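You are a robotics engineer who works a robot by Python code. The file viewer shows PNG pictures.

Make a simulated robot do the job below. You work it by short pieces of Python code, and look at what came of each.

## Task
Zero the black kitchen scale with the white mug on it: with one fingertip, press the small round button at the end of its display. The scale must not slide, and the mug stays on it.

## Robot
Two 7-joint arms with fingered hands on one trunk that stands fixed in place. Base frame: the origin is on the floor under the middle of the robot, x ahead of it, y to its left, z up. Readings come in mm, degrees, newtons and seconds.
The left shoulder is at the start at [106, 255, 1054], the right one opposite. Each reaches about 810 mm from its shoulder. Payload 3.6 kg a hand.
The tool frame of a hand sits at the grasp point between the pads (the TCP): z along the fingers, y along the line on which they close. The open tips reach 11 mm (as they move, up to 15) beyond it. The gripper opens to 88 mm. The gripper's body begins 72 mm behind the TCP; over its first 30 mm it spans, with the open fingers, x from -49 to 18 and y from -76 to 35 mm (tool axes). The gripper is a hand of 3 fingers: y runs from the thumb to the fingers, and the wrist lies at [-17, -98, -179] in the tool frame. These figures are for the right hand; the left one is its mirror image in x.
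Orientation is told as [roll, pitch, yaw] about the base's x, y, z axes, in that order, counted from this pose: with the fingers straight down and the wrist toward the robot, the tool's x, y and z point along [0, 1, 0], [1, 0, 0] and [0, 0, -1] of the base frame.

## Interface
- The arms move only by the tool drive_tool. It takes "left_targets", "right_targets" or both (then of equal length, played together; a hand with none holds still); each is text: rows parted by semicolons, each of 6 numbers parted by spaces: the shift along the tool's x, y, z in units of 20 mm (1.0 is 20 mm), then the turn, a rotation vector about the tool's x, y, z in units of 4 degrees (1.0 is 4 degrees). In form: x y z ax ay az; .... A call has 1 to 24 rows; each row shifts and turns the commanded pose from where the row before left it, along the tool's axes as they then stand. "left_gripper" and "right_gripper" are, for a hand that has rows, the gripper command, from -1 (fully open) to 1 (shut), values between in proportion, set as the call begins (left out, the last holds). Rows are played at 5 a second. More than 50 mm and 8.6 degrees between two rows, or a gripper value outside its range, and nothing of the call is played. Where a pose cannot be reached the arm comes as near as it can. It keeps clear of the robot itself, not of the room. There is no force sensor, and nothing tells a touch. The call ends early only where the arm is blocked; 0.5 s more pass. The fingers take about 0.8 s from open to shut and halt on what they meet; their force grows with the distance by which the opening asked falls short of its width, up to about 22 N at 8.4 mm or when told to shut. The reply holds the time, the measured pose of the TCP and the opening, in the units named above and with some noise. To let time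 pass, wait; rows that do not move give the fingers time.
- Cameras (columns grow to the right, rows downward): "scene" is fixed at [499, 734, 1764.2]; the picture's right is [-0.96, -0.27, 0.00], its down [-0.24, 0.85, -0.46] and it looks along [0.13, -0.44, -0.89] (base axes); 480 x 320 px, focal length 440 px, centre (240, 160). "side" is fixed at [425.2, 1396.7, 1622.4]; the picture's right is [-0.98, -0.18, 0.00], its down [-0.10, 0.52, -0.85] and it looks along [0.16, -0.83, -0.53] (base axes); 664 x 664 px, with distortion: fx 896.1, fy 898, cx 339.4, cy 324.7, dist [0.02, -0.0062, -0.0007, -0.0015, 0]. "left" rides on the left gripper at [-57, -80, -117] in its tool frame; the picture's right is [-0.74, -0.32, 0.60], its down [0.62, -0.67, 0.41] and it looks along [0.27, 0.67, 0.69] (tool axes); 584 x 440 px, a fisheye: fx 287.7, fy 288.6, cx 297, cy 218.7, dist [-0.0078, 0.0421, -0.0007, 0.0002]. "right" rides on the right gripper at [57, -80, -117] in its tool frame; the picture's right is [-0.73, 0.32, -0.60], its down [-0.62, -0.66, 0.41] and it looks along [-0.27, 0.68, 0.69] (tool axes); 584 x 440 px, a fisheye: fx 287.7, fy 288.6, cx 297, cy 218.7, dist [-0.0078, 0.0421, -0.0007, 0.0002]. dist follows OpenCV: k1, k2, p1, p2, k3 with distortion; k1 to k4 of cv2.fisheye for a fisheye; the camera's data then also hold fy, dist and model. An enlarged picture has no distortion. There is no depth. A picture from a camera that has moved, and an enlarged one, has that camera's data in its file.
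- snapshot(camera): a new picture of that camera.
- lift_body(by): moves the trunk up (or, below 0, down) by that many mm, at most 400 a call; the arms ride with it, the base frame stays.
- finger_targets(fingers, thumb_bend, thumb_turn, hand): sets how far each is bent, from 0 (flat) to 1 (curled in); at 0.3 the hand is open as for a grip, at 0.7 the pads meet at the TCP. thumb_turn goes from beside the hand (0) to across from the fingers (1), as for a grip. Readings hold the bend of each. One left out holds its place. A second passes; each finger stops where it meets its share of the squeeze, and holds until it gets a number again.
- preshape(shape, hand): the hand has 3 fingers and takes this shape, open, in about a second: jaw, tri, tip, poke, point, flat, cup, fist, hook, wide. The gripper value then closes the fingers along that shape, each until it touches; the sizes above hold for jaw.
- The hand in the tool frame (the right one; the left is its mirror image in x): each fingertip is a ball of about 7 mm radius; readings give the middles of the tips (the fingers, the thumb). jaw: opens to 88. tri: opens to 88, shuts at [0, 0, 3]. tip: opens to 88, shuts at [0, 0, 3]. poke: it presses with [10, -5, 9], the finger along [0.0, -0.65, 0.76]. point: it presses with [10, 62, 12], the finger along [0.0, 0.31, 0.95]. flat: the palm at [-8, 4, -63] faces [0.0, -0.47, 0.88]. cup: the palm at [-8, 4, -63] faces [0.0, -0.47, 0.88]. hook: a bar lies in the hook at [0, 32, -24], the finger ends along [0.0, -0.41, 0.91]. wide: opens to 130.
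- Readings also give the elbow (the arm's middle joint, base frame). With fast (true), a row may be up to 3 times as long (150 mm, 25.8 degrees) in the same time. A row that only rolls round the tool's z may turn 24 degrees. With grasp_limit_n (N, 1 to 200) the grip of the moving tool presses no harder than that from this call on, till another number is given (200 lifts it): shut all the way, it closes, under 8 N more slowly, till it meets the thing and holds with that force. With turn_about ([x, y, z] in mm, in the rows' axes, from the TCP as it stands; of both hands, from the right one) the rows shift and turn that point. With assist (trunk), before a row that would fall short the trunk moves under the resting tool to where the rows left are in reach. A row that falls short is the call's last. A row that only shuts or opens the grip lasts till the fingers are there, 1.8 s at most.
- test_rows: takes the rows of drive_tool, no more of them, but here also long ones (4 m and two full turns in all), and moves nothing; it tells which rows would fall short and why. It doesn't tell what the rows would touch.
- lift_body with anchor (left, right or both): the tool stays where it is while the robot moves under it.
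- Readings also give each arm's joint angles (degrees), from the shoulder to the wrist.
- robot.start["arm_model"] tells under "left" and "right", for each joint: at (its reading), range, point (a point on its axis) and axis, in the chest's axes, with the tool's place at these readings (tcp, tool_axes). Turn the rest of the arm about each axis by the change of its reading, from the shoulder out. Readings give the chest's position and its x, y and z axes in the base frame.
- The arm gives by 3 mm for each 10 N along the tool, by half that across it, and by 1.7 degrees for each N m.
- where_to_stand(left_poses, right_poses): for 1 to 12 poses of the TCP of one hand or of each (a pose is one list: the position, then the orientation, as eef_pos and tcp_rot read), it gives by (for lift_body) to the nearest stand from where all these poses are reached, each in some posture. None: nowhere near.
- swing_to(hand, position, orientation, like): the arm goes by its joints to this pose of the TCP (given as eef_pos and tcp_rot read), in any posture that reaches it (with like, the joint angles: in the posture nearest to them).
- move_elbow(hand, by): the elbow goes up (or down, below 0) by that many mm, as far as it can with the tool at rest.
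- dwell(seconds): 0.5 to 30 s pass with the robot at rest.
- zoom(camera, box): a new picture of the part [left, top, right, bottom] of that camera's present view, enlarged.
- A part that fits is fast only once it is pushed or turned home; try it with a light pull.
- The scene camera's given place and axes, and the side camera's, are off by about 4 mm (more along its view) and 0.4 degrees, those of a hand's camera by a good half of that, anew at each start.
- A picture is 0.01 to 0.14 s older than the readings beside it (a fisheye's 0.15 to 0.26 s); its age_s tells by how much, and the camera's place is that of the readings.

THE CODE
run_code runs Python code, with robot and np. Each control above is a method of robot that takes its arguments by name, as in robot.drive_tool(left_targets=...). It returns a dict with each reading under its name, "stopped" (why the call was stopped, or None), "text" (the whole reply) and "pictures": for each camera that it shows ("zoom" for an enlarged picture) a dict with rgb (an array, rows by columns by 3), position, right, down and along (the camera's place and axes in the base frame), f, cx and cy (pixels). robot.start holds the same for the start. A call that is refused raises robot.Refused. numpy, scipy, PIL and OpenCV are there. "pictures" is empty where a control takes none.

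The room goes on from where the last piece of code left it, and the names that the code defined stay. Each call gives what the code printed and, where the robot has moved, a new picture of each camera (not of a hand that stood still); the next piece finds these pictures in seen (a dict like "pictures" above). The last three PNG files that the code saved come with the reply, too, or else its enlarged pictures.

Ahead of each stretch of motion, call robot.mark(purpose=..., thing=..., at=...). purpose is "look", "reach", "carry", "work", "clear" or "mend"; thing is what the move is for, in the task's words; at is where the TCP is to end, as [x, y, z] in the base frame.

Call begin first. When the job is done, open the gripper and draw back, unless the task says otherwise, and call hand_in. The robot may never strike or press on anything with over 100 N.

Request:
begin()

```text
The code runs in /workdir/runs/start0.
time_s: 0.0
left_eef_pos: [372.9, 434.2, 1127.9]
left_tcp_rot: [0.0, 0.0, -0.1]
left_finger_gap: 87.7
left_shape: jaw
left_bend: [0.3, 0.3, 0.97]
left_fingertips: [[-10.4, 50.9, 2.5], [10.3, 50.9, 3.1], [-0.1, -51.4, 0.6]]
left_joint angles: [24.2, 92.6, 44.7, 117.7, 101.0, -105.4, 30.6]
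left_elbow: [120.6, 564.3, 1094.0]
right_eef_pos: [405.3, 81.3, 1059.4]
right_tcp_rot: [-0.1, 0.1, 0.0]
right_finger_gap: 87.5
right_shape: jaw
right_bend: [0.3, 0.3, 0.97]
right_fingertips: [[9.2, 50.9, 3.4], [-9.2, 50.9, 3.1], [0.3, -51.2, 1.3]]
right_joint angles: [126.8, -3.2, -73.5, 103.4, -99.5, 109.6, -76.9]
right_elbow: [385.8, -209.3, 1187.1]
trunk travel left (down, up): [-200.0, 557.0]
chest position: [91.3, 1.9, 1057.5]
chest axes: [[0.9738, 0.0, -0.2273], [-0.0004, 1.0, -0.0016], [0.2273, 0.0016, 0.9738]]
at 0 s; pictures: scene, right, left, side
```

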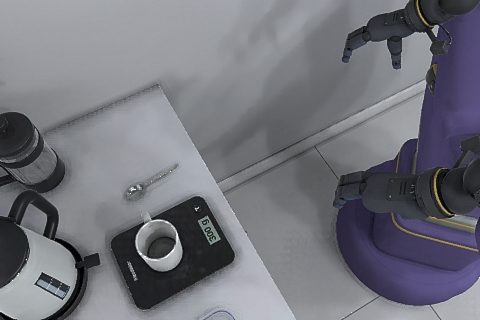

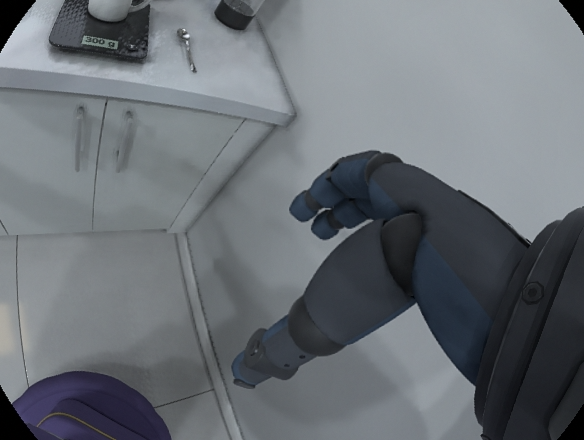

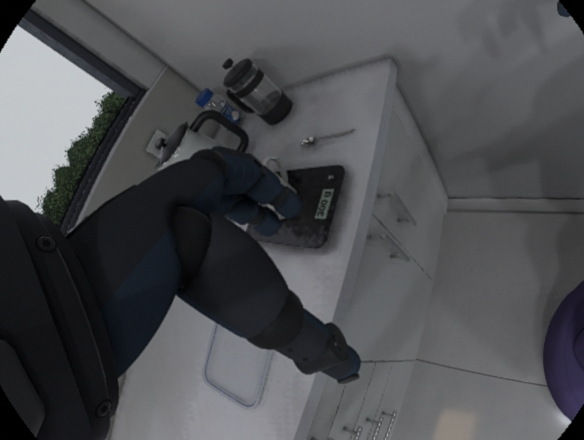

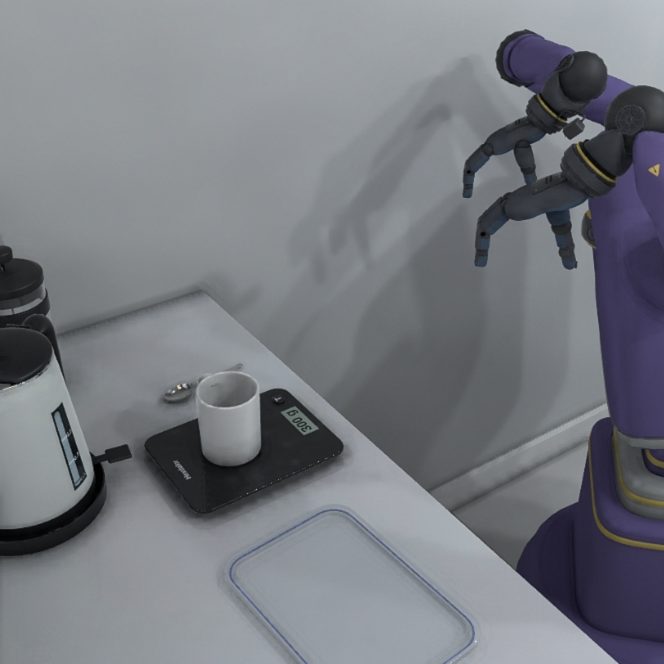

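```python
print(robot.start.keys())
for k,v in robot.start['pictures'].items():
    print(k,{a:b for a,b in v.items() if a!='rgb'})
print(robot.start['arm_model'])
z1=robot.zoom(camera='scene',box=[170,185,250,265])
z2=robot.zoom(camera='side',box=[245,365,355,475])
z3=robot.zoom(camera='left',box=[280,150,370,240])
for z in (z1,z2,z3):
    print({a:b for a,b in z['pictures']['zoom'].items() if a!='rgb'}, z['pictures']['zoom']['rgb'].shape)
```

```text
dict_keys(['stopped', 'text', 'time_s', 'left_eef_pos', 'left_tcp_rot', 'left_finger_gap', 'left_shape', 'left_bend', 'left_fingertips', 'left_joint angles', 'left_elbow', 'right_eef_pos', 'right_tcp_rot', 'right_finger_gap', 'right_shape', 'right_bend', 'right_fingertips', 'right_joint angles', 'right_elbow', 'trunk travel left (down, up)', 'chest position', 'chest axes', 'pictures', 'arm_model'])
scene {'position': array([ 499. ,  734. , 1764.2]), 'right': array([-0.9616, -0.2746,  0.    ]), 'down': array([-0.244 ,  0.8542, -0.4592]), 'along': array([ 0.1261, -0.4415, -0.8884]), 'f': 439.6, 'cx': 240.0, 'cy': 160.0, 'age_s': 0.038}
right {'position': array([ 324.7,  137.3, 1175.5]), 'right': array([ 0.3202, -0.7342,  0.5987]), 'down': array([-0.6657, -0.6241, -0.4093]), 'along': array([ 0.6741, -0.2674, -0.6886]), 'f': 287.7, 'cx': 297.0, 'cy': 218.7, 'fy': 288.6, 'dist': array([-0.0078,  0.0421, -0.0007,  0.0002]), 'model': 'fisheye', 'age_s': 0.258}
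left {'position': array([ 292.5,  377.3, 1244.2]), 'right': array([-0.3188, -0.7362, -0.597 ]), 'down': array([-0.6671,  0.6218, -0.4104]), 'along': array([ 0.6733,  0.2674, -0.6893]), 'f': 287.7, 'cx': 297.0, 'cy': 218.7, 'fy': 288.6, 'dist': array([-0.0078,  0.0421, -0.0007,  0.0002]), 'model': 'fisheye', 'age_s': 0.191}
side {'position': array([ 425.2, 1396.7, 1622.4]), 'right': array([-0.9831, -0.1831,  0.    ]), 'down': array([-0.0973,  0.5222, -0.8473]), 'along': array([ 0.1552, -0.8329, -0.5312]), 'f': 896.1, 'cx': 339.4, 'cy': 324.7, 'fy': 898.0, 'dist': array([ 0.02  , -0.0062, -0.0007, -0.0015,  0.    ]), 'model': 'radial', 'age_s': 0.029}
{'left': {'at': [24.18, 92.56, 44.68, 117.67, 101.0, -105.44, 30.64], 'range': [[-66.0, 170.0], [-23.0, 147.0], [-147.0, 147.0], [2.0, 144.0], [-164.0, 164.0], [-115.0, 115.0], [-172.0, 172.0]], 'point': [[16.2, 184.9, 0.6], [16.2, 252.9, 0.7], [14.4, 346.4, 4.6], [20.8, 563.7, 41.1], [55.1, 543.6, 129.2], [118.9, 447.1, 287.2], [161.2, 447.2, 252.1]], 'axis': [[0.0004, -1.0, -0.0015], [0.9109, -0.0003, 0.4127], [0.0188, -0.9989, -0.0422], [0.9336, 0.0326, -0.3568], [-0.3255, 0.4928, -0.8069], [-0.325, -0.8598, -0.394], [-0.7692, -0.002, 0.639]], 'slides': [False, False, False, False, False, False, False], 'tcp': [255.2, 430.8, 135.5], 'tool_axes': [[-0.0008, 1.0, 0.0023], [0.9732, 0.0002, 0.2298], [0.2298, 0.0024, -0.9732]]}, 'right': {'at': [126.76, -3.25, -73.45, 103.44, -99.54, 109.55, -76.9], 'range': [[-66.0, 170.0], [-23.0, 147.0], [-147.0, 147.0], [2.0, 144.0], [-164.0, 164.0], [-115.0, 115.0], [-172.0, 172.0]], 'point': [[16.3, -188.3, 0.0], [16.4, -256.3, -0.1], [91.0, -251.0, 56.1], [259.0, -210.9, 192.9], [243.8, -118.3, 216.1], [166.6, 61.4, 226.1], [208.9, 61.5, 191.0]], 'axis': [[0.0004, -1.0, -0.0015], [0.6012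, 0.0015, -0.7991], [0.7978, 0.056, 0.6003], [-0.5633, -0.2857, 0.7753], [-0.3945, 0.9175, 0.0515], [-0.6226, -0.2256, -0.7493], [0.7689, 0.0017, -0.6394]], 'slides': [False, False, False, False, False, False, False], 'tcp': [302.8, 78.5, 74.4], 'tool_axes': [[-0.0006, 1.0, 0.0019], [0.9734, 0.0001, 0.2292], [0.2292, 0.002, -0.9734]]}}
{'position': array([ 499. ,  734. , 1764.2]), 'right': array([-0.9616, -0.2746,  0.    ]), 'down': array([-0.244 ,  0.8542, -0.4592]), 'along': array([ 0.1261, -0.4415, -0.8884]), 'f': 1758.4, 'cx': 360.0, 'cy': -100.0, 'age_s': 0.038} (320, 480, 3)
{'position': array([ 425.2, 1396.7, 1622.4]), 'right': array([-0.9831, -0.1831,  0.    ]), 'down': array([-0.0973,  0.5222, -0.8473]), 'along': array([ 0.1552, -0.8329, -0.5312]), 'f': 5409.4, 'cx': 569.4, 'cy': -242.0, 'age_s': 0.029} (664, 664, 3)
{'position': array([ 292.5,  377.3, 1244.2]), 'right': array([-0.3188, -0.7362, -0.597 ]), 'down': array([-0.6671,  0.6218, -0.4104]), 'along': array([ 0.6733,  0.2674, -0.6893]), 'f': 1798.0, 'cx': 108.3, 'cy': 447.2, 'age_s': 0.191} (584, 584, 3)
at 0 s; pictures: 002_zoom.png, 003_zoom.png, 004_zoom.png
```

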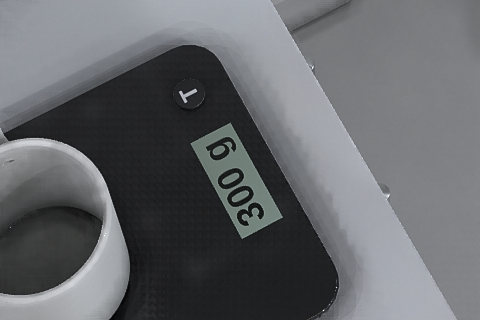

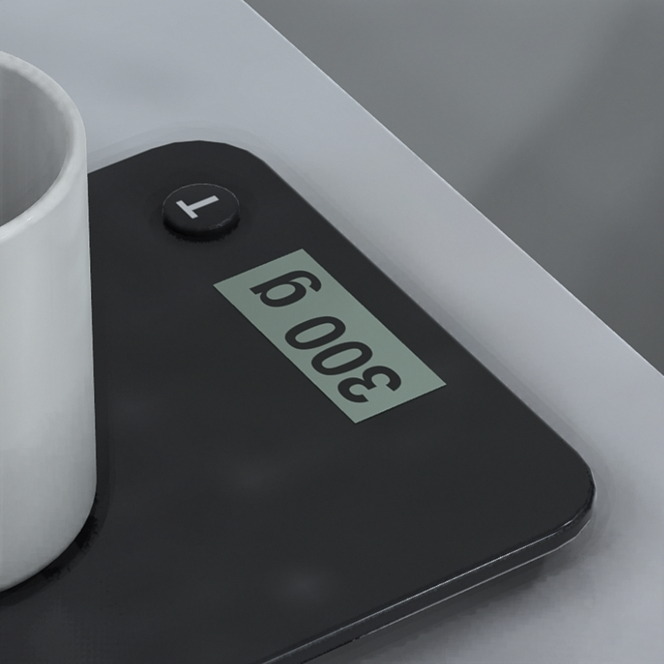

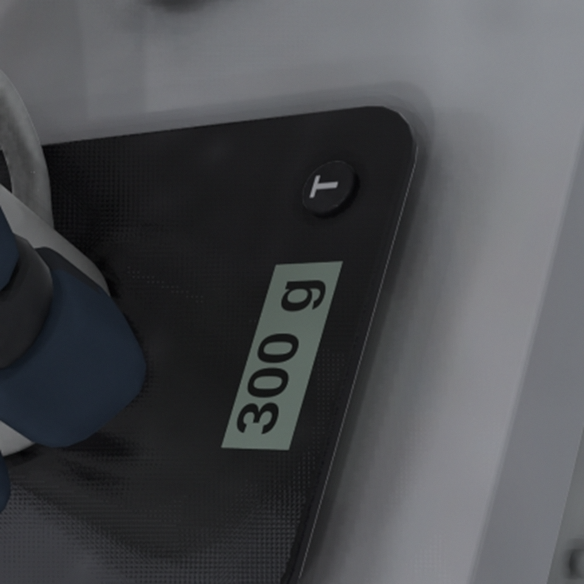

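```python
z4=robot.zoom(camera='right',box=[70,0,160,90])
z5=robot.zoom(camera='scene',box=[175,190,235,250])
for z in (z4,z5):
    print({a:b for a,b in z['pictures']['zoom'].items() if a!='rgb'}, z['pictures']['zoom']['rgb'].shape)
```

```text
{'position': array([ 324.7,  137.3, 1175.5]), 'right': array([ 0.3202, -0.7342,  0.5987]), 'down': array([-0.6657, -0.6241, -0.4093]), 'along': array([ 0.6741, -0.2674, -0.6886]), 'f': 831.0, 'cx': 1044.6, 'cy': 1009.1, 'age_s': 0.258} (584, 584, 3)
{'position': array([ 499. ,  734. , 1764.2]), 'right': array([-0.9616, -0.2746,  0.    ]), 'down': array([-0.244 ,  0.8542, -0.4592]), 'along': array([ 0.1261, -0.4415, -0.8884]), 'f': 2344.5, 'cx': 426.7, 'cy': -160.0, 'age_s': 0.038} (320, 480, 3)
at 0 s; pictures: 005_zoom.png, 006_zoom.png
```

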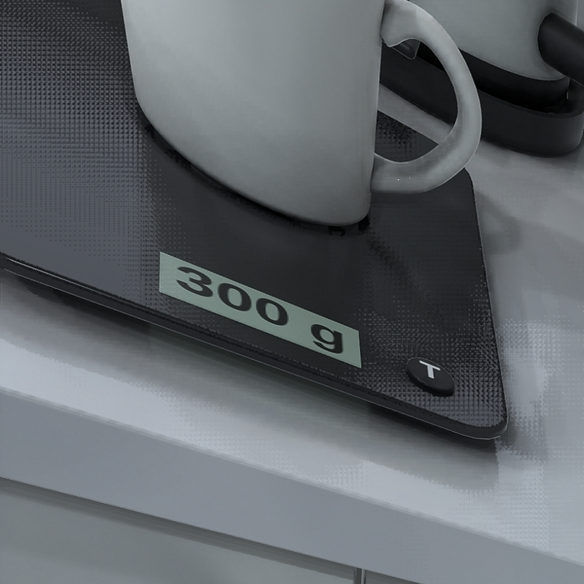

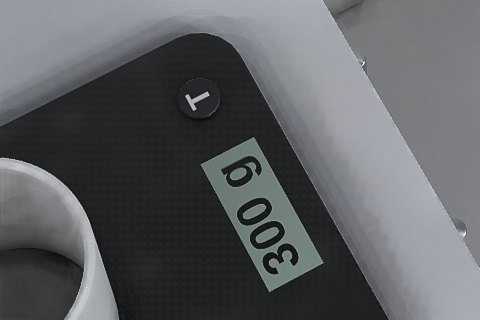

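```python
def ray(p,u,v):
    d=p['along']+p['right']*(u-p['cx'])/p['f']+p['down']*(v-p['cy'])/p['f']
    return np.array(p['position'],float), d/np.linalg.norm(d)
def tri(obs):
    A=np.zeros((3,3));b=np.zeros(3)
    rs=[ray(*o) for o in obs]
    for o,d in rs:
        M=np.eye(3)-np.outer(d,d);A+=M;b+=M@o
    X=np.linalg.solve(A,b)
    return X,[np.round((np.eye(3)-np.outer(d,d))@(X-o),1) for o,d in rs]
def proj(p,X):
    d=np.array(X)-p['position'];z=d@p['along']
    return p['cx']+p['f']*(d@p['right'])/z,p['cy']+p['f']*(d@p['down'])/z
S,SI,L,R=[z['pictures']['zoom'] for z in (z5,z2,z3,z4)]
pts={'btn':[(199,98),(200,207),(327,186),(431,372)],
'd_far_g':[(201,164),(214,284),(275,264),(359,331)],
'd_near_g':[(255,138),(303,249),(342,261),(361,368)],
'd_near_3':[(323,263),(446,385),(290,450),(160,293)],
'd_far_3':[(270,291),(356,423),(221,447),(160,252)]}
P={}
for k,v in pts.items():
    X,r=tri([(c,*uv) for c,uv in zip((S,SI,L,R),v)]);P[k]=X
    print(k,X.round(1),r)
    print('   hands only',tri([(c,*uv) for c,uv in zip((L,R),v[2:])])[0].round(1))
Ss=robot.start['pictures']['scene'];Sd=robot.start['pictures']['side']
print('mug rim',tri([(Ss,157,240),(Sd,227,389)]))
print('mug handle',tri([(Ss,146,215),(Sd,215,372)]))
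```

```text
btn [687.7 424.8 865.6] [array([ 4.1, -1.6,  1.4]), array([-5.8,  1.2, -3.6]), array([0.4, 0.3, 0.5]), array([1.3, 0.2, 1.7])]
   hands only [687.  424.7 864.3]
d_far_g [678.2 450.9 864. ] [array([ 4. , -1.8,  1.4]), array([-5.7,  1.4, -3.7]), array([0.3, 0. , 0.3]), array([1.4, 0.4, 2. ])]
   hands only [678.4 451.1 861.9]
d_near_g [661.  434.  863.9] [array([ 4.4, -2. ,  1.4]), array([-6. ,  1.3, -3.6]), array([0.2, 0.4, 0.3]), array([1.4, 0.4, 1.9])]
   hands only [660.6 433.9 862.4]
d_near_3 [618.6 476.4 863.6] [array([ 3.9, -2.1,  1.1]), array([-6.3,  1.5, -3.5]), array([0.7, 0.5, 0.7]), array([1.7, 0.1, 1.7])]
   hands only [617.1 475.9 862.6]
d_far_3 [635.3 493.4 864.1] [array([ 4. , -1.8,  1.1]), array([-6.2,  1.4, -3.4]), array([0.5, 0.2, 0.5]), array([1.7, 0.2, 1.9])]
   hands only [634.4 493.3 862.6]
mug rim (array([720.12038877, 542.60636918, 967.37693162]), [array([5. , 0.9, 1.1]), array([-5. , -0.9, -1.1])])
mug handle (array([755.02579478, 499.33014349, 959.76199548]), [array([-0.1, -0. , -0. ]), array([0.1, 0. , 0. ])])
at 0 s; pictures: none, as the robot has not moved
```

```python
from scipy.spatial.transform import Rotation as Rot
R0=np.array([[0,1,0],[1,0,0],[0,0,-1.]]).T
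def Rm(rpy): return Rot.from_euler('xyz',rpy,degrees=True).as_matrix()@R0
def rows(p0,R_0,wps):
    out=[];p=np.array(p0,float);Rc=R_0
    for q,Rn in wps:
        d=Rc.T@(np.array(q)-p)/20
        a=Rot.from_matrix(Rc.T@Rn).as_rotvec(degrees=True)/4
        out.append(' '.join('%.4f'%x for x in (*d,*a)));p=np.array(q,float);Rc=Rn
    return '; '.join(out)
p0=np.array(robot.start['left_eef_pos']);Rs=Rm(robot.start['left_tcp_rot'])
print(robot.test_rows(left_targets=rows(p0,Rs,[((625,435,920),R0),((625,435,870),R0)]))['text'])
robot.mark(purpose='reach',thing='button of the black kitchen scale',at=[625,435,915])
r=robot.preshape(shape='point',hand='left')
print(r['text'])
```

```text
every row is in reach
left fingertips at the last pose, as now bent (base frame): [[675.0, 425.0, 869.0], [675.0, 445.0, 869.0], [573.0, 434.0, 871.0]]
time_s: 1.6
left_eef_pos: [373.1, 434.6, 1127.8]
left_tcp_rot: [-0.1, 0.1, -0.1]
left_finger_gap: 82.6
left_shape: point
left_bend: [0.57, 0.95, 0.57]
left_fingertips: [[-10.3, 18.8, 8.0], [10.1, 18.7, 8.0], [-20.4, 25.4, -19.9]]
left_joint angles: [24.2, 92.5, 44.7, 117.6, 101.0, -105.5, 30.6]
left_elbow: [119.6, 563.8, 1091.8]
right_eef_pos: [405.8, 81.3, 1059.1]
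right_tcp_rot: [-0.1, 0.1, 0.0]
right_finger_gap: 87.5
right_shape: jaw
right_bend: [0.3, 0.3, 0.97]
right_fingertips: [[9.2, 50.9, 3.4], [-9.2, 50.9, 3.1], [0.3, -51.2, 1.3]]
right_joint angles: [126.7, -3.3, -73.5, 103.3, -99.5, 109.5, -77.0]
right_elbow: [385.8, -209.3, 1187.1]
trunk travel left (down, up): [-200.0, 557.0]
chest position: [91.3, 1.9, 1057.5]
chest axes: [[0.9738, -0.0004, -0.2273], [0.0, 1.0, -0.0016], [0.2273, 0.0015, 0.9738]]
at 2 s; pictures: scene, left, side
```

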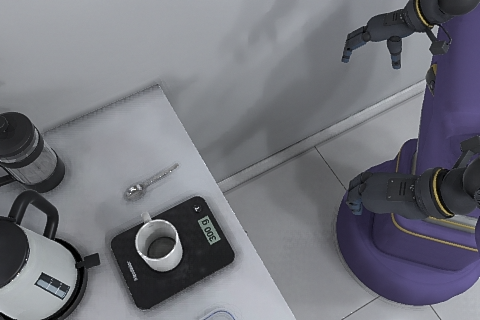

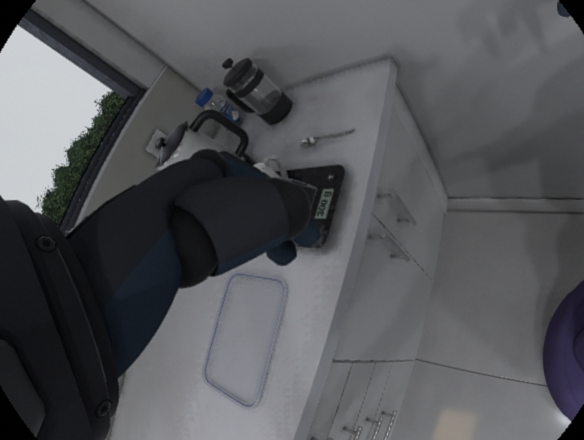

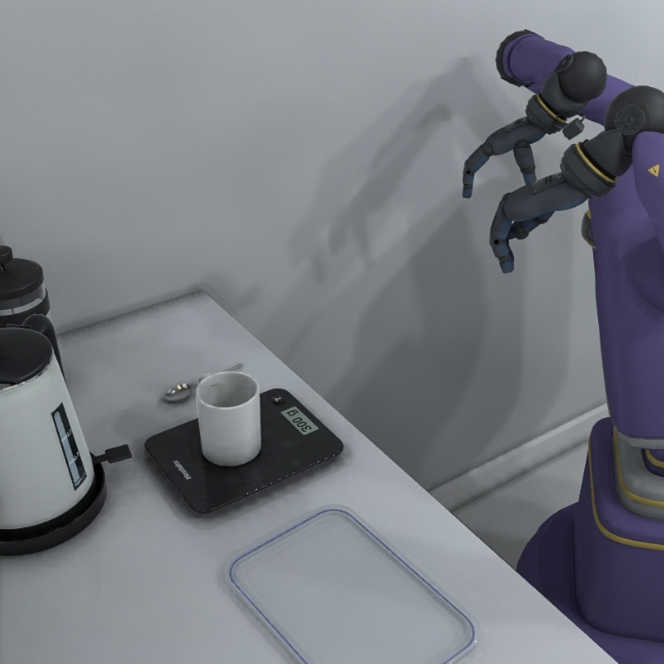

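```python
s=robot.snapshot(camera='left')
print(s['text'])
z=robot.zoom(camera='side',box=[460,140,620,300])
print(z['text'])
z=robot.zoom(camera='scene',box=[325,150,445,240])
```

```text
taken
4.15 times; it has an f, cx and cy of its own
at 2 s; pictures: 011_zoom.png, 012_zoom.png
```

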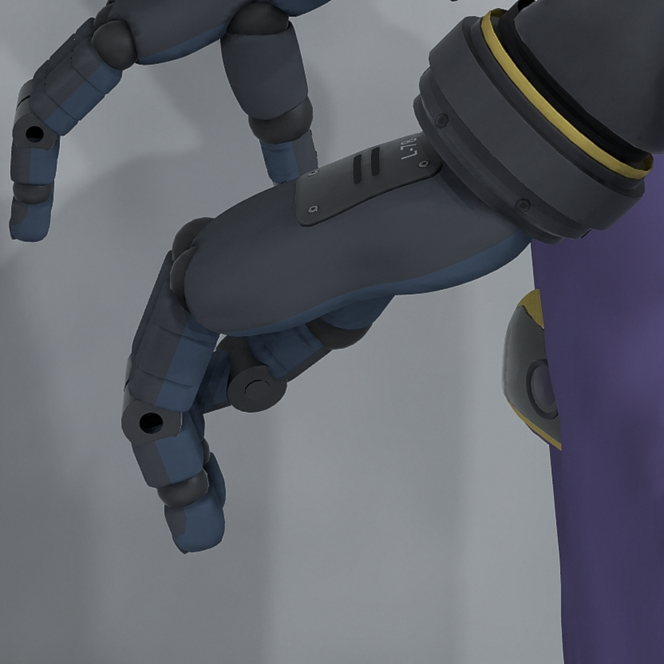

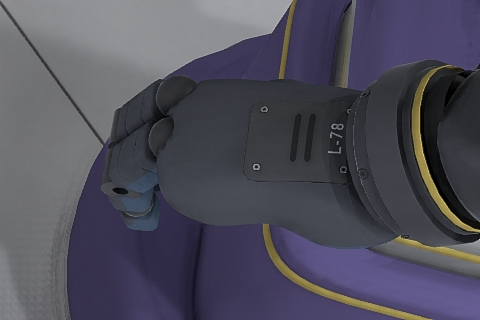

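```python
tip=np.array(r['left_fingertips'][0]);tip2=np.array(r['left_fingertips'][1])
Rp=Rm([20,-10,0])
B=np.array([687.3,424.8,865.0])
def tcp_for(h,B=B): return B+np.array([0,0,7+h])-Rp@tip
p0=np.array(r['left_eef_pos']);Rs=Rm(r['left_tcp_rot'])
pe=tcp_for(32)
print(pe,Rp@(tip2-tip))
c=pe+np.array([-40,0,130])
N=14;wps=[]
rv=Rot.from_matrix(Rs.T@Rp).as_rotvec()
for i in range(1,N+1):
    t=i/N;s=t*t*(3-2*t)
    q=(1-s)**2*p0+2*s*(1-s)*c+s*s*pe
    wps.append((q,Rs@Rot.from_rotvec(rv*min(1,s*1.05)).as_matrix()))
print([round(np.linalg.norm(a[0]-b[0])) for a,b in zip([(p0,0)]+wps,wps)])
rw=rows(p0,Rs,wps)
t=robot.test_rows(left_targets=rows(p0,Rs,wps+[(tcp_for(-6),Rp)]))
print(t['text'])
if 'every row is in reach' in t['text']:
    robot.mark(purpose='reach',thing='button of the black kitchen scale',at=[float(x) for x in pe.round(1)])
    r2=robot.drive_tool(left_targets=rw)
    print(r2['text'])
```

```text
[666.86847786 431.74267285 911.608035  ] [-1.31006074 19.16972946  6.85384659]
[8, 21, 32, 38, 42, 42, 41, 37, 33, 28, 23, 17, 11, 4]
every row is in reach
left fingertips at the last pose, as now bent (base frame): [[687.0, 425.0, 869.0], [686.0, 444.0, 876.0], [689.0, 406.0, 892.0]]
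time_s: 5.6
left_eef_pos: [664.5, 430.7, 915.4]
left_tcp_rot: [20.0, -9.9, 0.2]
left_finger_gap: 82.6
left_shape: point
left_bend: [0.59, 0.92, 0.59]
left_fingertips: [[-10.5, 17.4, 9.1], [10.3, 17.3, 8.1], [-20.0, 21.9, -20.5]]
left_joint angles: [-35.3, 130.5, 32.2, 95.1, 58.6, -43.0, 57.3]
left_elbow: [282.8, 481.8, 1176.2]
right_eef_pos: [405.8, 81.2, 1059.2]
right_tcp_rot: [-0.1, 0.1, 0.0]
right_finger_gap: 87.5
right_shape: jaw
right_bend: [0.3, 0.3, 0.97]
right_fingertips: [[9.2, 50.9, 3.4], [-9.2, 50.9, 3.1], [0.3, -51.2, 1.3]]
right_joint angles: [127.1, -3.4, -73.2, 103.2, -99.3, 109.8, -77.0]
right_elbow: [388.5, -203.6, 1184.8]
left joints allow a turn about the tool's z of: [20.0, -90.0]
trunk travel left (down, up): [-200.0, 557.0]
chest position: [91.8, 2.0, 1056.3]
chest axes: [[0.9732, -0.0003, -0.23], [0.0, 1.0, -0.0013], [0.23, 0.0013, 0.9732]]
at 6 s; pictures: scene, left, side
```

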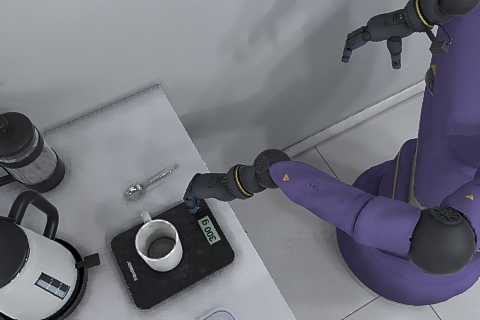

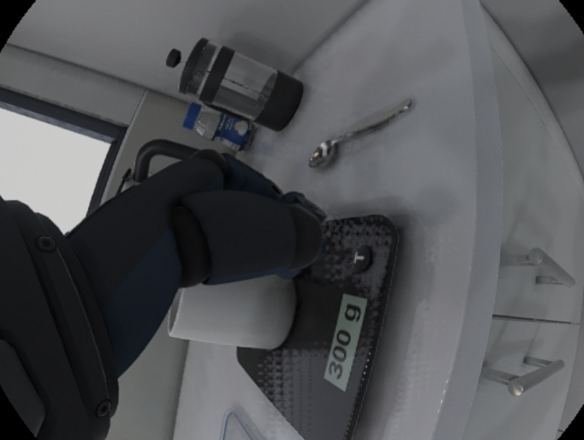

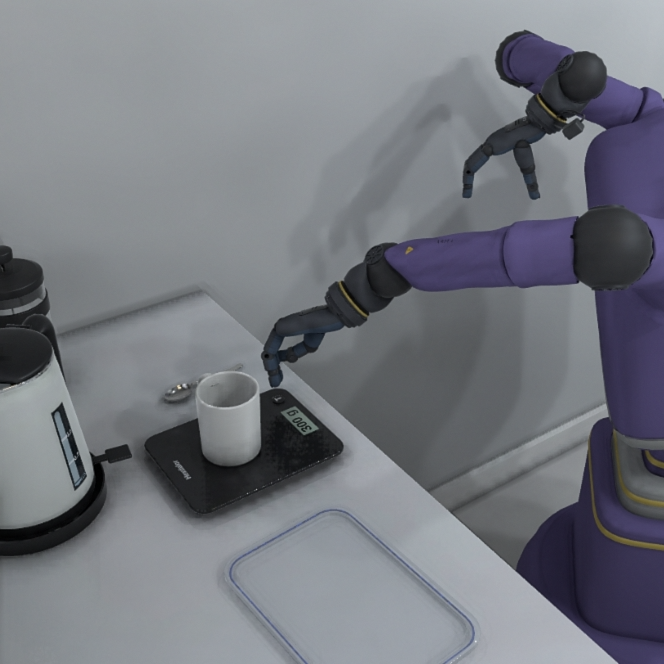

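```python
za=robot.zoom(camera='left',box=[285,205,415,335])
zb=robot.zoom(camera='side',box=[225,325,335,435])
zc=robot.zoom(camera='scene',box=[165,180,235,250])
A_,B_,C_=[z['pictures']['zoom'] for z in (za,zb,zc)]
Rn=Rm(r2['left_tcp_rot']);pn=np.array(r2['left_eef_pos'])
tips=[pn+Rn@np.array(t) for t in r2['left_fingertips']]
print(np.round(tips,1))
for c_ in (A_,B_,C_):
    print({a:b for a,b in c_.items() if a!='rgb'})
    print('btn',np.round(proj(c_,B),1),'tips',[np.round(proj(c_,t),1) for t in tips])
print(za.keys())
print('TCP from the camera place', A_['position']-Rn@np.array([-57,-80,-117]), seen['left']['position']-Rn@np.array([-57,-80,-117]))
print('start offset', Rm(robot.start['left_tcp_rot']).T@(robot.start['pictures']['left']['position']-np.array(robot.start['left_eef_pos'])))
```

```text
[[683.8 424.  906.4]
 [682.2 443.2 914.3]
 [684.  405.  931.4]]
{'position': array([571.8, 337.2, 989.1]), 'right': array([-0.1736, -0.4857, -0.8567]), 'down': array([-0.6266,  0.7256, -0.2844]), 'along': array([ 0.7598,  0.4873, -0.4303]), 'f': 1155.8, 'cx': 50.9, 'cy': 59.2, 'age_s': 0.201}
btn [325.7 225.7] tips [array([116.3, 175.2]), array([  5.3, 259.1]), array([26.9, 20.9])]
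{'position': array([ 425.2, 1396.7, 1622.4]), 'right': array([-0.9831, -0.1831,  0.    ]), 'down': array([-0.0973,  0.5222, -0.8473]), 'along': array([ 0.1552, -0.8329, -0.5312]), 'f': 5413.4, 'cx': 690.5, 'cy': -1.6, 'age_s': 0.039}
btn [346.  468.3] tips [array([355.8, 321.9]), array([341.3, 342.9]), array([370.6, 184.6])]
{'position': array([ 499. ,  734. , 1764.2]), 'right': array([-0.9616, -0.2746,  0.    ]), 'down': array([-0.244 ,  0.8542, -0.4592]), 'along': array([ 0.1261, -0.4415, -0.8884]), 'f': 2009.6, 'cx': 422.9, 'cy': -91.4, 'age_s': 0.048}
btn [221.4 124.1] tips [array([221.3,  91.7]), array([209.4, 124. ]), array([229.2,  32.9])]
dict_keys(['stopped', 'text', '4.02 times; it has an f, cx and cy of its own', 'pictures'])
TCP from the camera place [665.83231614 431.10764231 913.75228446] [665.83231614 431.10764231 913.75228446]
start offset [ -57.04023774  -80.30056836 -116.3       ]
at 6 s; pictures: 016_zoom.png, 017_zoom.png, 018_zoom.png
```

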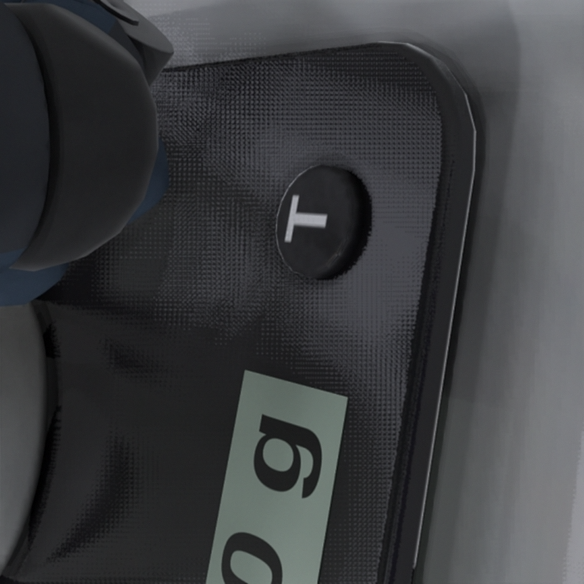

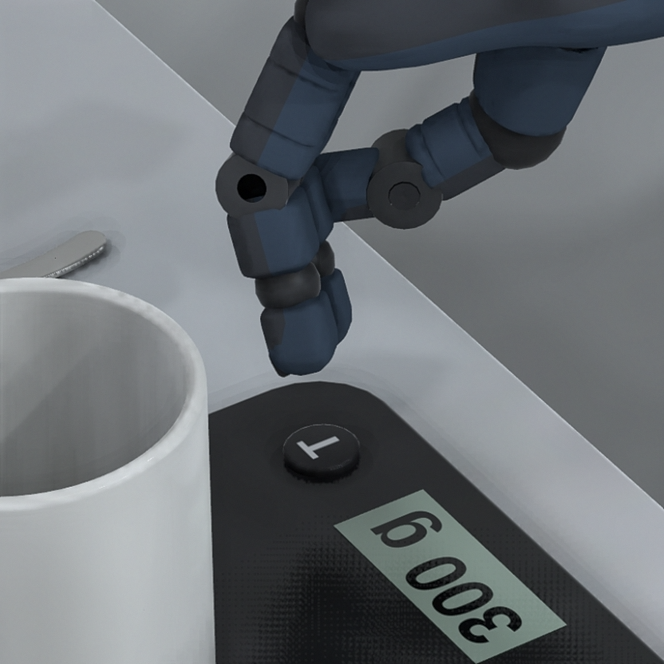

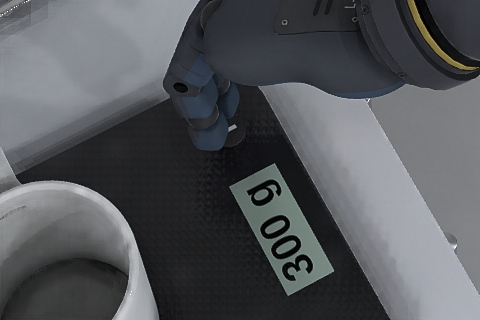

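```python
X,res=tri([(A_,317,222),(L,327,186),(R,431,372),(S,199,98)]);print(X.round(1),res)
X2,res=tri([(A_,317,222),(L,327,186),(R,431,372)]);print(X2.round(1),res)
for k,uv in (('d_far_g',(244,371)),('d_near_g',(348,396))):
    v=pts[k]
    print(k,tri([(A_,*uv),(L,*v[2]),(R,*v[3])]))
    print(k,tri([(A_,*uv),(L,*v[2]),(R,*v[3]),(S,*v[0])])[0])
o,d=ray(A_,317,222)
for z in (863,864,865,866,867):print(z,(o+d*(z-o[2])/d[2]).round(1))
from PIL import Image
Image.fromarray(np.clip(A_['rgb'][120:320,230:430].astype(float)*2.5,0,255).astype('uint8')).resize((800,800),Image.BICUBIC).save('b.png')
zd=robot.zoom(camera='scene',box=[180,190,220,225])
```

```text
[685.7 424.9 865.5] [array([-1.7,  0.3, -1.4]), array([-0.6,  0.5, -0.6]), array([0.1, 0.9, 1. ]), array([ 2.2, -1.6,  1. ])]
[687.5 424.9 864.8] [array([-0.8, -0.4, -1.1]), array([-0.1,  0.3, -0. ]), array([0.9, 0.1, 1.1])]
d_far_g (array([678.18565835, 451.2820442 , 863.28339863]), [array([-0.9, -0.9, -1.6]), array([-0.1,  0.4,  0. ]), array([1. , 0.5, 1.6])])
d_far_g [676.48152363 451.21105022 863.88494289]
d_near_g (array([661.597238  , 434.45688528, 862.59616364]), [array([-1.1, -0.7, -1.3]), array([-0.1,  0.6, -0. ]), array([1.2, 0.1, 1.4])])
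d_near_g [659.47771322 434.30541492 863.51370272]
863 [691.1 427.4 863. ]
864 [690.1 426.7 864. ]
865 [689.2 426.  865. ]
866 [688.3 425.3 866. ]
867 [687.3 424.6 867. ]
at 6 s; pictures: b.png
```

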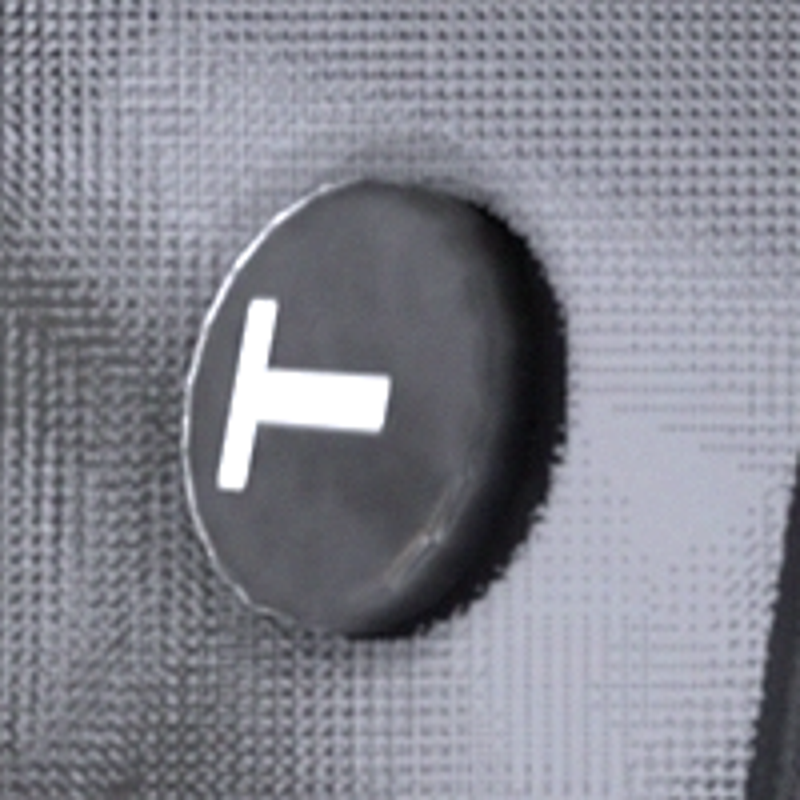

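```python
tip=np.array(r2['left_fingertips'][0])
B=np.array([687.5,425.0,865.5])
pp=B+np.array([0,0,7-3.0])-Rp@tip
print(pp,pp-pe)
fr=np.cumsum([6,9,8,4.5,2.5,1.8,1.2]);fr/=fr[-1]
wps=[(pe+(pp-pe)*np.array([min(1,f*1.4),min(1,f*1.4),f]),Rp) for f in fr]
robot.mark(purpose='work',thing='button of the black kitchen scale',at=[float(x) for x in pp.round(1)])
r3=robot.drive_tool(left_targets=rows(pe,Rp,wps))
print(r3['text'])
Rn=Rm(r3['left_tcp_rot']);pn=np.array(r3['left_eef_pos'])
print(np.round([pn+Rn@np.array(t) for t in r3['left_fingertips']],1))
za=robot.zoom(camera='left',box=[260,185,390,315])
zb=robot.zoom(camera='side',box=[235,345,335,445])
zc=robot.zoom(camera='scene',box=[165,180,235,250])
```

```text
[668.25583697 431.75438921 878.4364655 ] [ 1.38735912e+00  1.17163665e-02 -3.31715695e+01]
time_s: 7.5
left_eef_pos: [666.3, 431.1, 884.5]
left_tcp_rot: [20.0, -10.2, 0.1]
left_finger_gap: 82.6
left_shape: point
left_bend: [0.58, 0.92, 0.59]
left_fingertips: [[-10.5, 17.4, 9.1], [10.3, 17.3, 8.1], [-20.1, 23.1, -19.8]]
left_joint angles: [-39.9, 130.4, 32.6, 94.8, 52.6, -41.7, 62.7]
left_elbow: [293.2, 480.7, 1161.5]
right_eef_pos: [405.6, 81.1, 1059.2]
right_tcp_rot: [-0.1, 0.1, 0.0]
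right_finger_gap: 87.5
right_shape: jaw
right_bend: [0.3, 0.3, 0.97]
right_fingertips: [[9.2, 50.9, 3.4], [-9.2, 50.9, 3.1], [0.3, -51.2, 1.3]]
right_joint angles: [127.0, -3.4, -73.3, 103.2, -99.4, 109.7, -77.0]
right_elbow: [388.5, -203.6, 1184.8]
left joints allow a turn about the tool's z of: [20.0, -90.0]
trunk travel left (down, up): [-200.0, 557.0]
chest position: [90.3, 1.2, 1056.3]
chest axes: [[0.9733, -0.0002, -0.2294], [0.0, 1.0, -0.0011], [0.2294, 0.001, 0.9733]]
[[685.6 424.4 875.6]
 [684.  443.6 883.5]
 [687.  405.5 900.1]]
at 8 s; pictures: scene, left, side, 021_zoom.png, 022_zoom.png, 023_zoom.png
```

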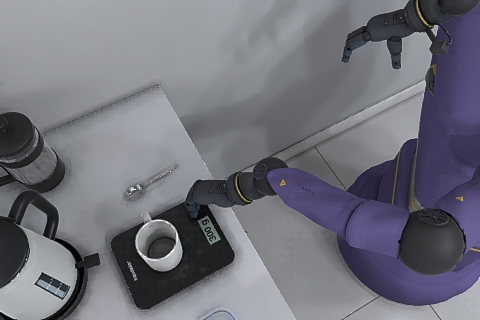

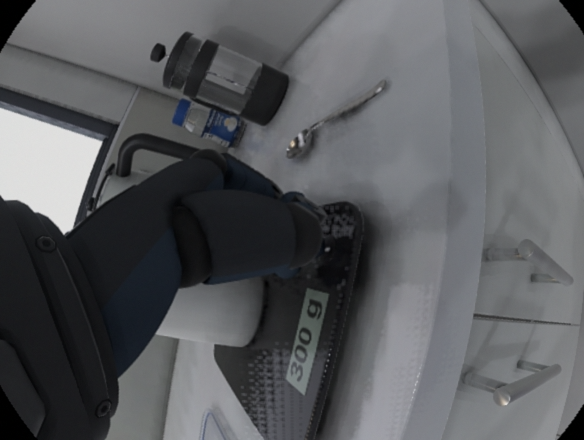

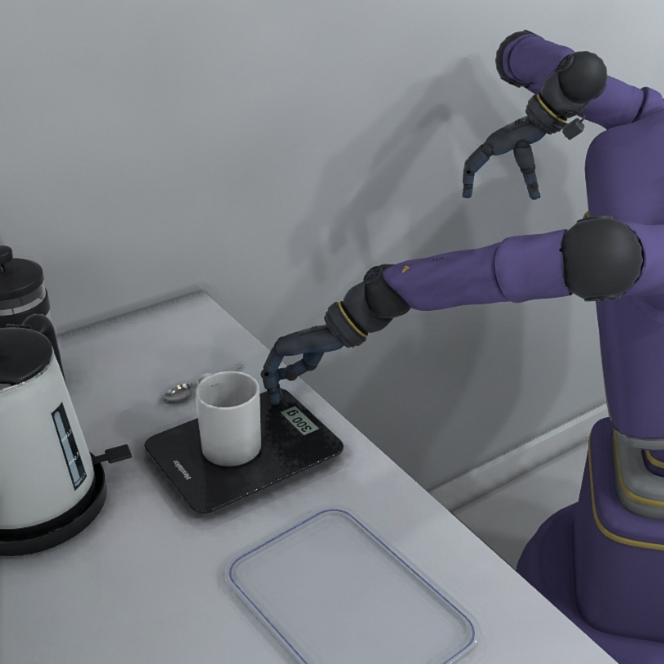

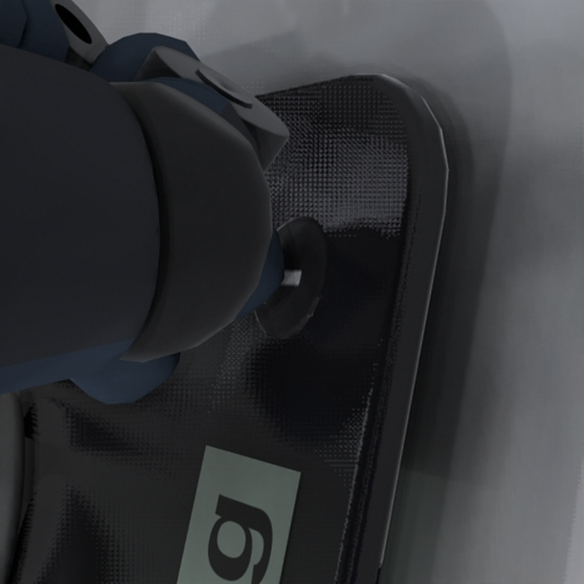

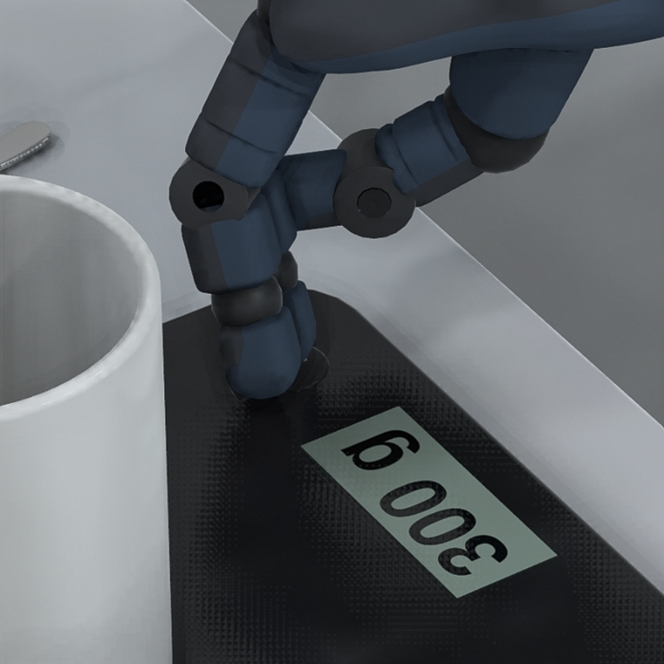

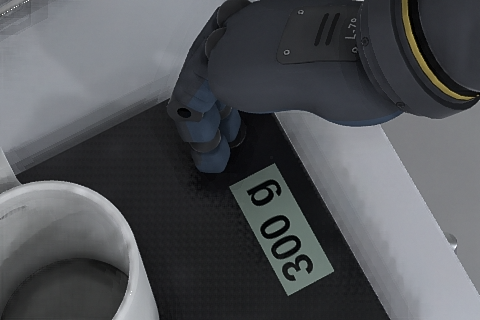

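```python
A2=za['pictures']['zoom']
print('TCP from camera', A2['position']-Rn@np.array([-57,-80,-117]), seen['left']['position']-Rn@np.array([-57,-80,-117]))
zb2=robot.zoom(camera='side',box=[245,365,355,475])['pictures']['zoom']
def enh(a,g=2.5,s=4): 
    return Image.fromarray(np.clip(a.astype(float)*g,0,255).astype('uint8')).resize((a.shape[1]*s,a.shape[0]*s),Image.BICUBIC)
im=Image.new('RGB',(1280,640))
im.paste(enh(SI['rgb'][120:280,120:280]),(0,0));im.paste(enh(zb2['rgb'][120:280,120:280]),(640,0));im.save('c.png')
enh(A2['rgb'][180:380,190:390],3.5).save('d.png')
print({a:b for a,b in A2.items() if a!='rgb'})
print(proj(A2,X2),proj(A2,[688.3,425.3,866]))
print(zb2['cx'],zb2['cy'],SI['cx'],SI['cy'])
```

```text
TCP from camera [666.28929645 431.14406832 883.34738046] [666.28929645 431.14406832 883.34738046]
{'position': array([571.7, 337.4, 958.2]), 'right': array([-0.1674, -0.4859, -0.8578]), 'down': array([-0.6248,  0.7254, -0.2889]), 'along': array([ 0.7626,  0.4876, -0.4251]), 'f': 1209.2, 'cx': 162.4, 'cy': 147.8, 'age_s': 0.198}
(np.float64(291.36871384420067), np.float64(276.0461269359204)) (np.float64(281.6393609018294), np.float64(271.90414175490037))
569.4 -242.0 569.4 -242.0
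at 8 s; pictures: c.png, d.png
```

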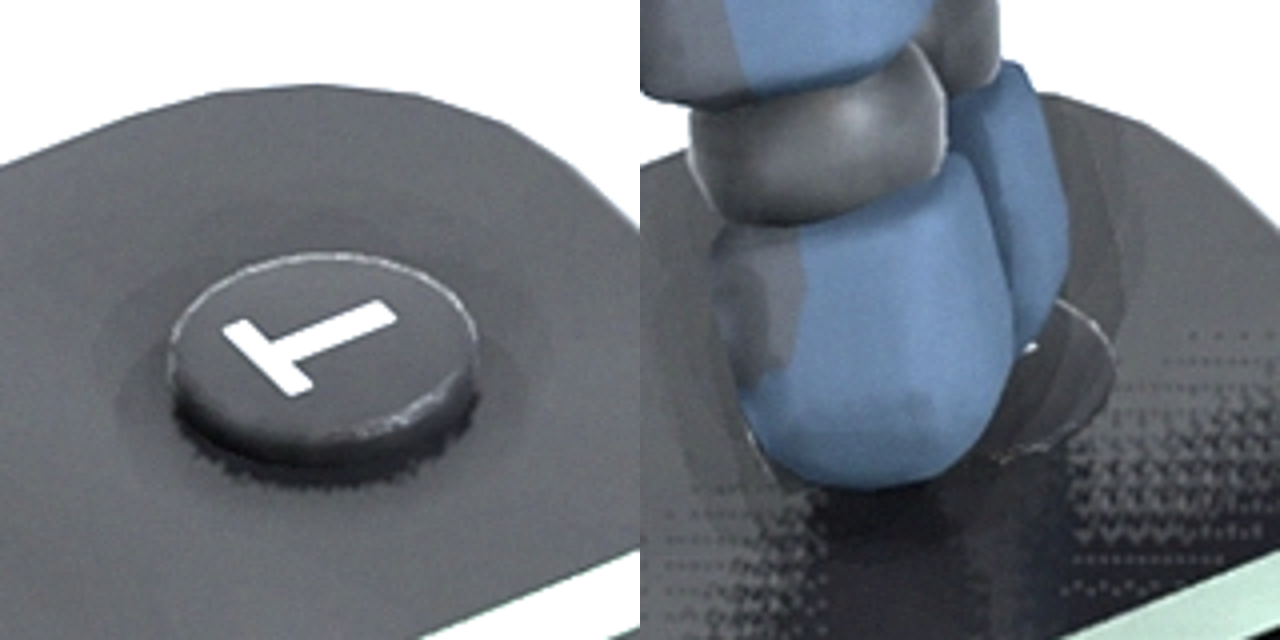

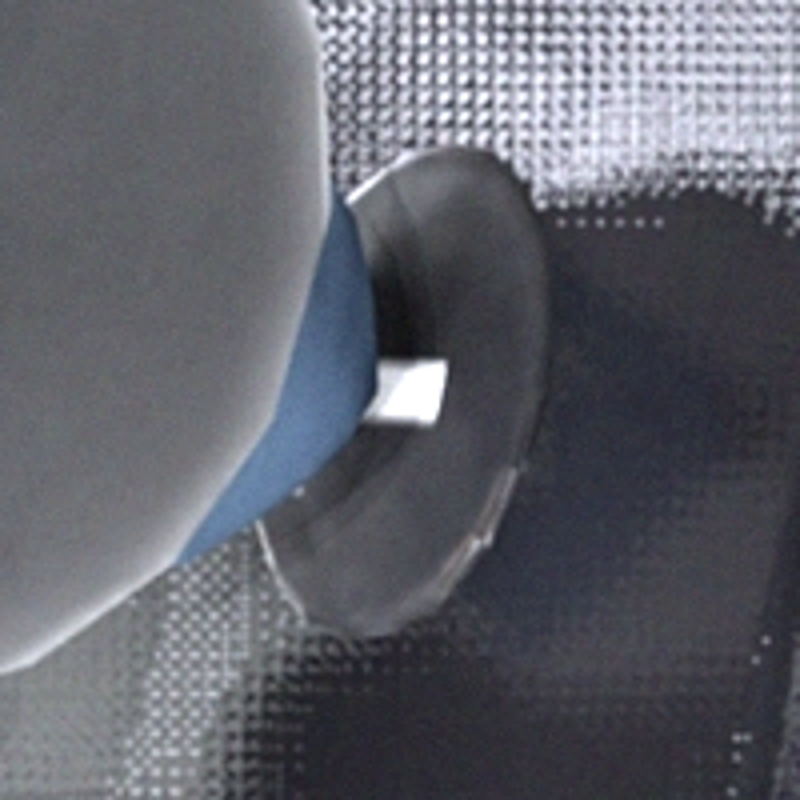

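```python
pu=pp+np.array([-3,0,50])
wps=[(pp+np.array(d),Rp) for d in ([0,0,6],[0,0,18],[0,0,34],[-3,0,50])]
robot.mark(purpose='clear',thing='button of the black kitchen scale',at=[float(x) for x in pu.round(1)])
r4=robot.drive_tool(left_targets=rows(pp,Rp,wps))
print(r4['text'])
zb3=robot.zoom(camera='side',box=[245,365,355,475])
zc=robot.zoom(camera='scene',box=[165,180,235,250])
```

```text
time_s: 8.8
left_eef_pos: [664.4, 431.7, 931.2]
left_tcp_rot: [20.0, -9.9, 0.1]
left_finger_gap: 82.6
left_shape: point
left_bend: [0.6, 0.92, 0.59]
left_fingertips: [[-10.0, 16.6, 6.9], [10.2, 15.6, 7.3], [-20.6, 22.7, -19.9]]
left_joint angles: [-32.8, 130.5, 31.9, 95.3, 61.5, -43.7, 54.7]
left_elbow: [278.4, 483.2, 1186.1]
right_eef_pos: [405.8, 81.2, 1059.2]
right_tcp_rot: [-0.1, 0.1, 0.0]
right_finger_gap: 87.5
right_shape: jaw
right_bend: [0.3, 0.3, 0.97]
right_fingertips: [[9.2, 50.9, 3.4], [-9.2, 50.9, 3.1], [0.3, -51.2, 1.3]]
right_joint angles: [127.1, -3.4, -73.2, 103.2, -99.3, 109.8, -77.0]
right_elbow: [388.5, -203.6, 1184.8]
left joints allow a turn about the tool's z of: [20.0, -90.0]
trunk travel left (down, up): [-200.0, 557.0]
chest position: [93.0, 2.2, 1054.9]
chest axes: [[0.9732, -0.0003, -0.23], [0.0, 1.0, -0.0013], [0.23, 0.0013, 0.9732]]
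at 9 s; pictures: scene, left, side, 027_zoom.png, 028_zoom.png
```

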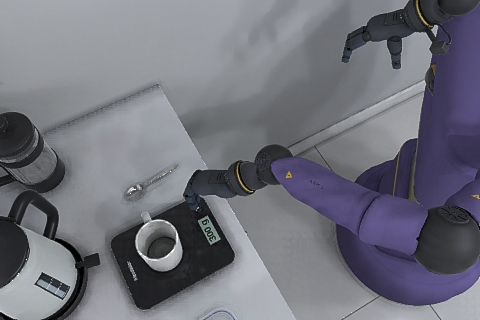

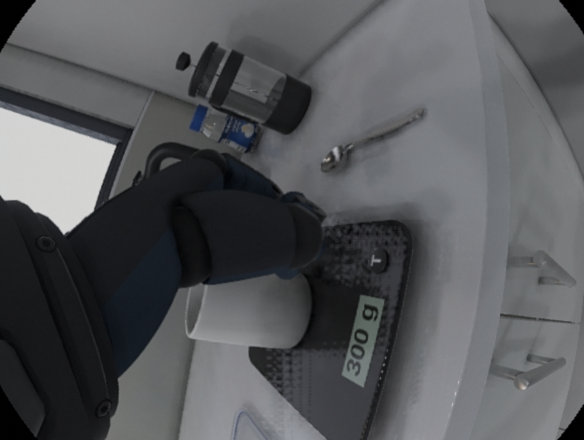

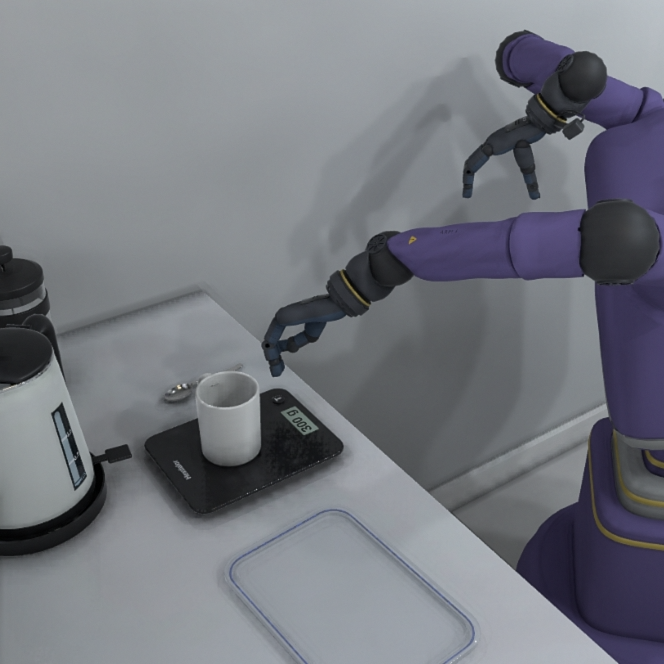

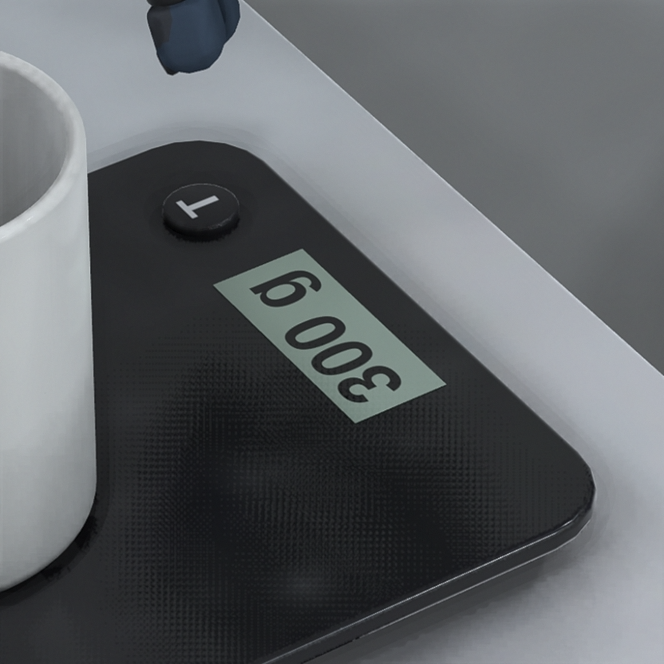

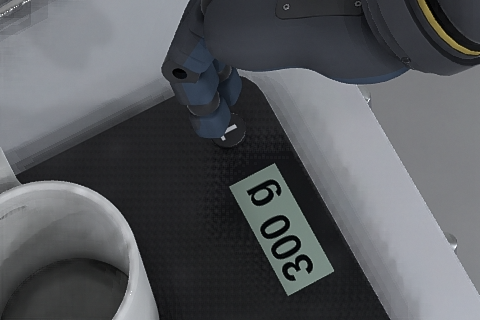

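```python
r5=robot.dwell(seconds=2)
print(r5['text'])
zb3=robot.zoom(camera='side',box=[245,365,355,475])
```

```text
time_s: 10.8
left_eef_pos: [664.5, 431.7, 931.1]
left_tcp_rot: [20.0, -9.9, 0.1]
left_finger_gap: 82.6
left_shape: point
left_bend: [0.6, 0.93, 0.59]
left_fingertips: [[-10.0, 16.6, 6.9], [10.2, 15.6, 7.3], [-20.6, 22.7, -19.9]]
left_joint angles: [-32.8, 130.5, 31.9, 95.3, 61.5, -43.7, 54.7]
left_elbow: [278.4, 483.2, 1186.1]
right_eef_pos: [405.8, 81.2, 1059.2]
right_tcp_rot: [-0.1, 0.1, 0.0]
right_finger_gap: 87.5
right_shape: jaw
right_bend: [0.3, 0.3, 0.97]
right_fingertips: [[9.2, 50.9, 3.4], [-9.2, 50.9, 3.1], [0.3, -51.2, 1.3]]
right_joint angles: [127.1, -3.4, -73.2, 103.2, -99.3, 109.8, -77.0]
right_elbow: [388.5, -203.6, 1184.8]
trunk travel left (down, up): [-200.0, 557.0]
chest position: [93.0, 2.2, 1054.9]
chest axes: [[0.9732, -0.0003, -0.23], [0.0, 1.0, -0.0013], [0.23, 0.0013, 0.9732]]
at 11 s; pictures: scene, side, 031_zoom.png
```

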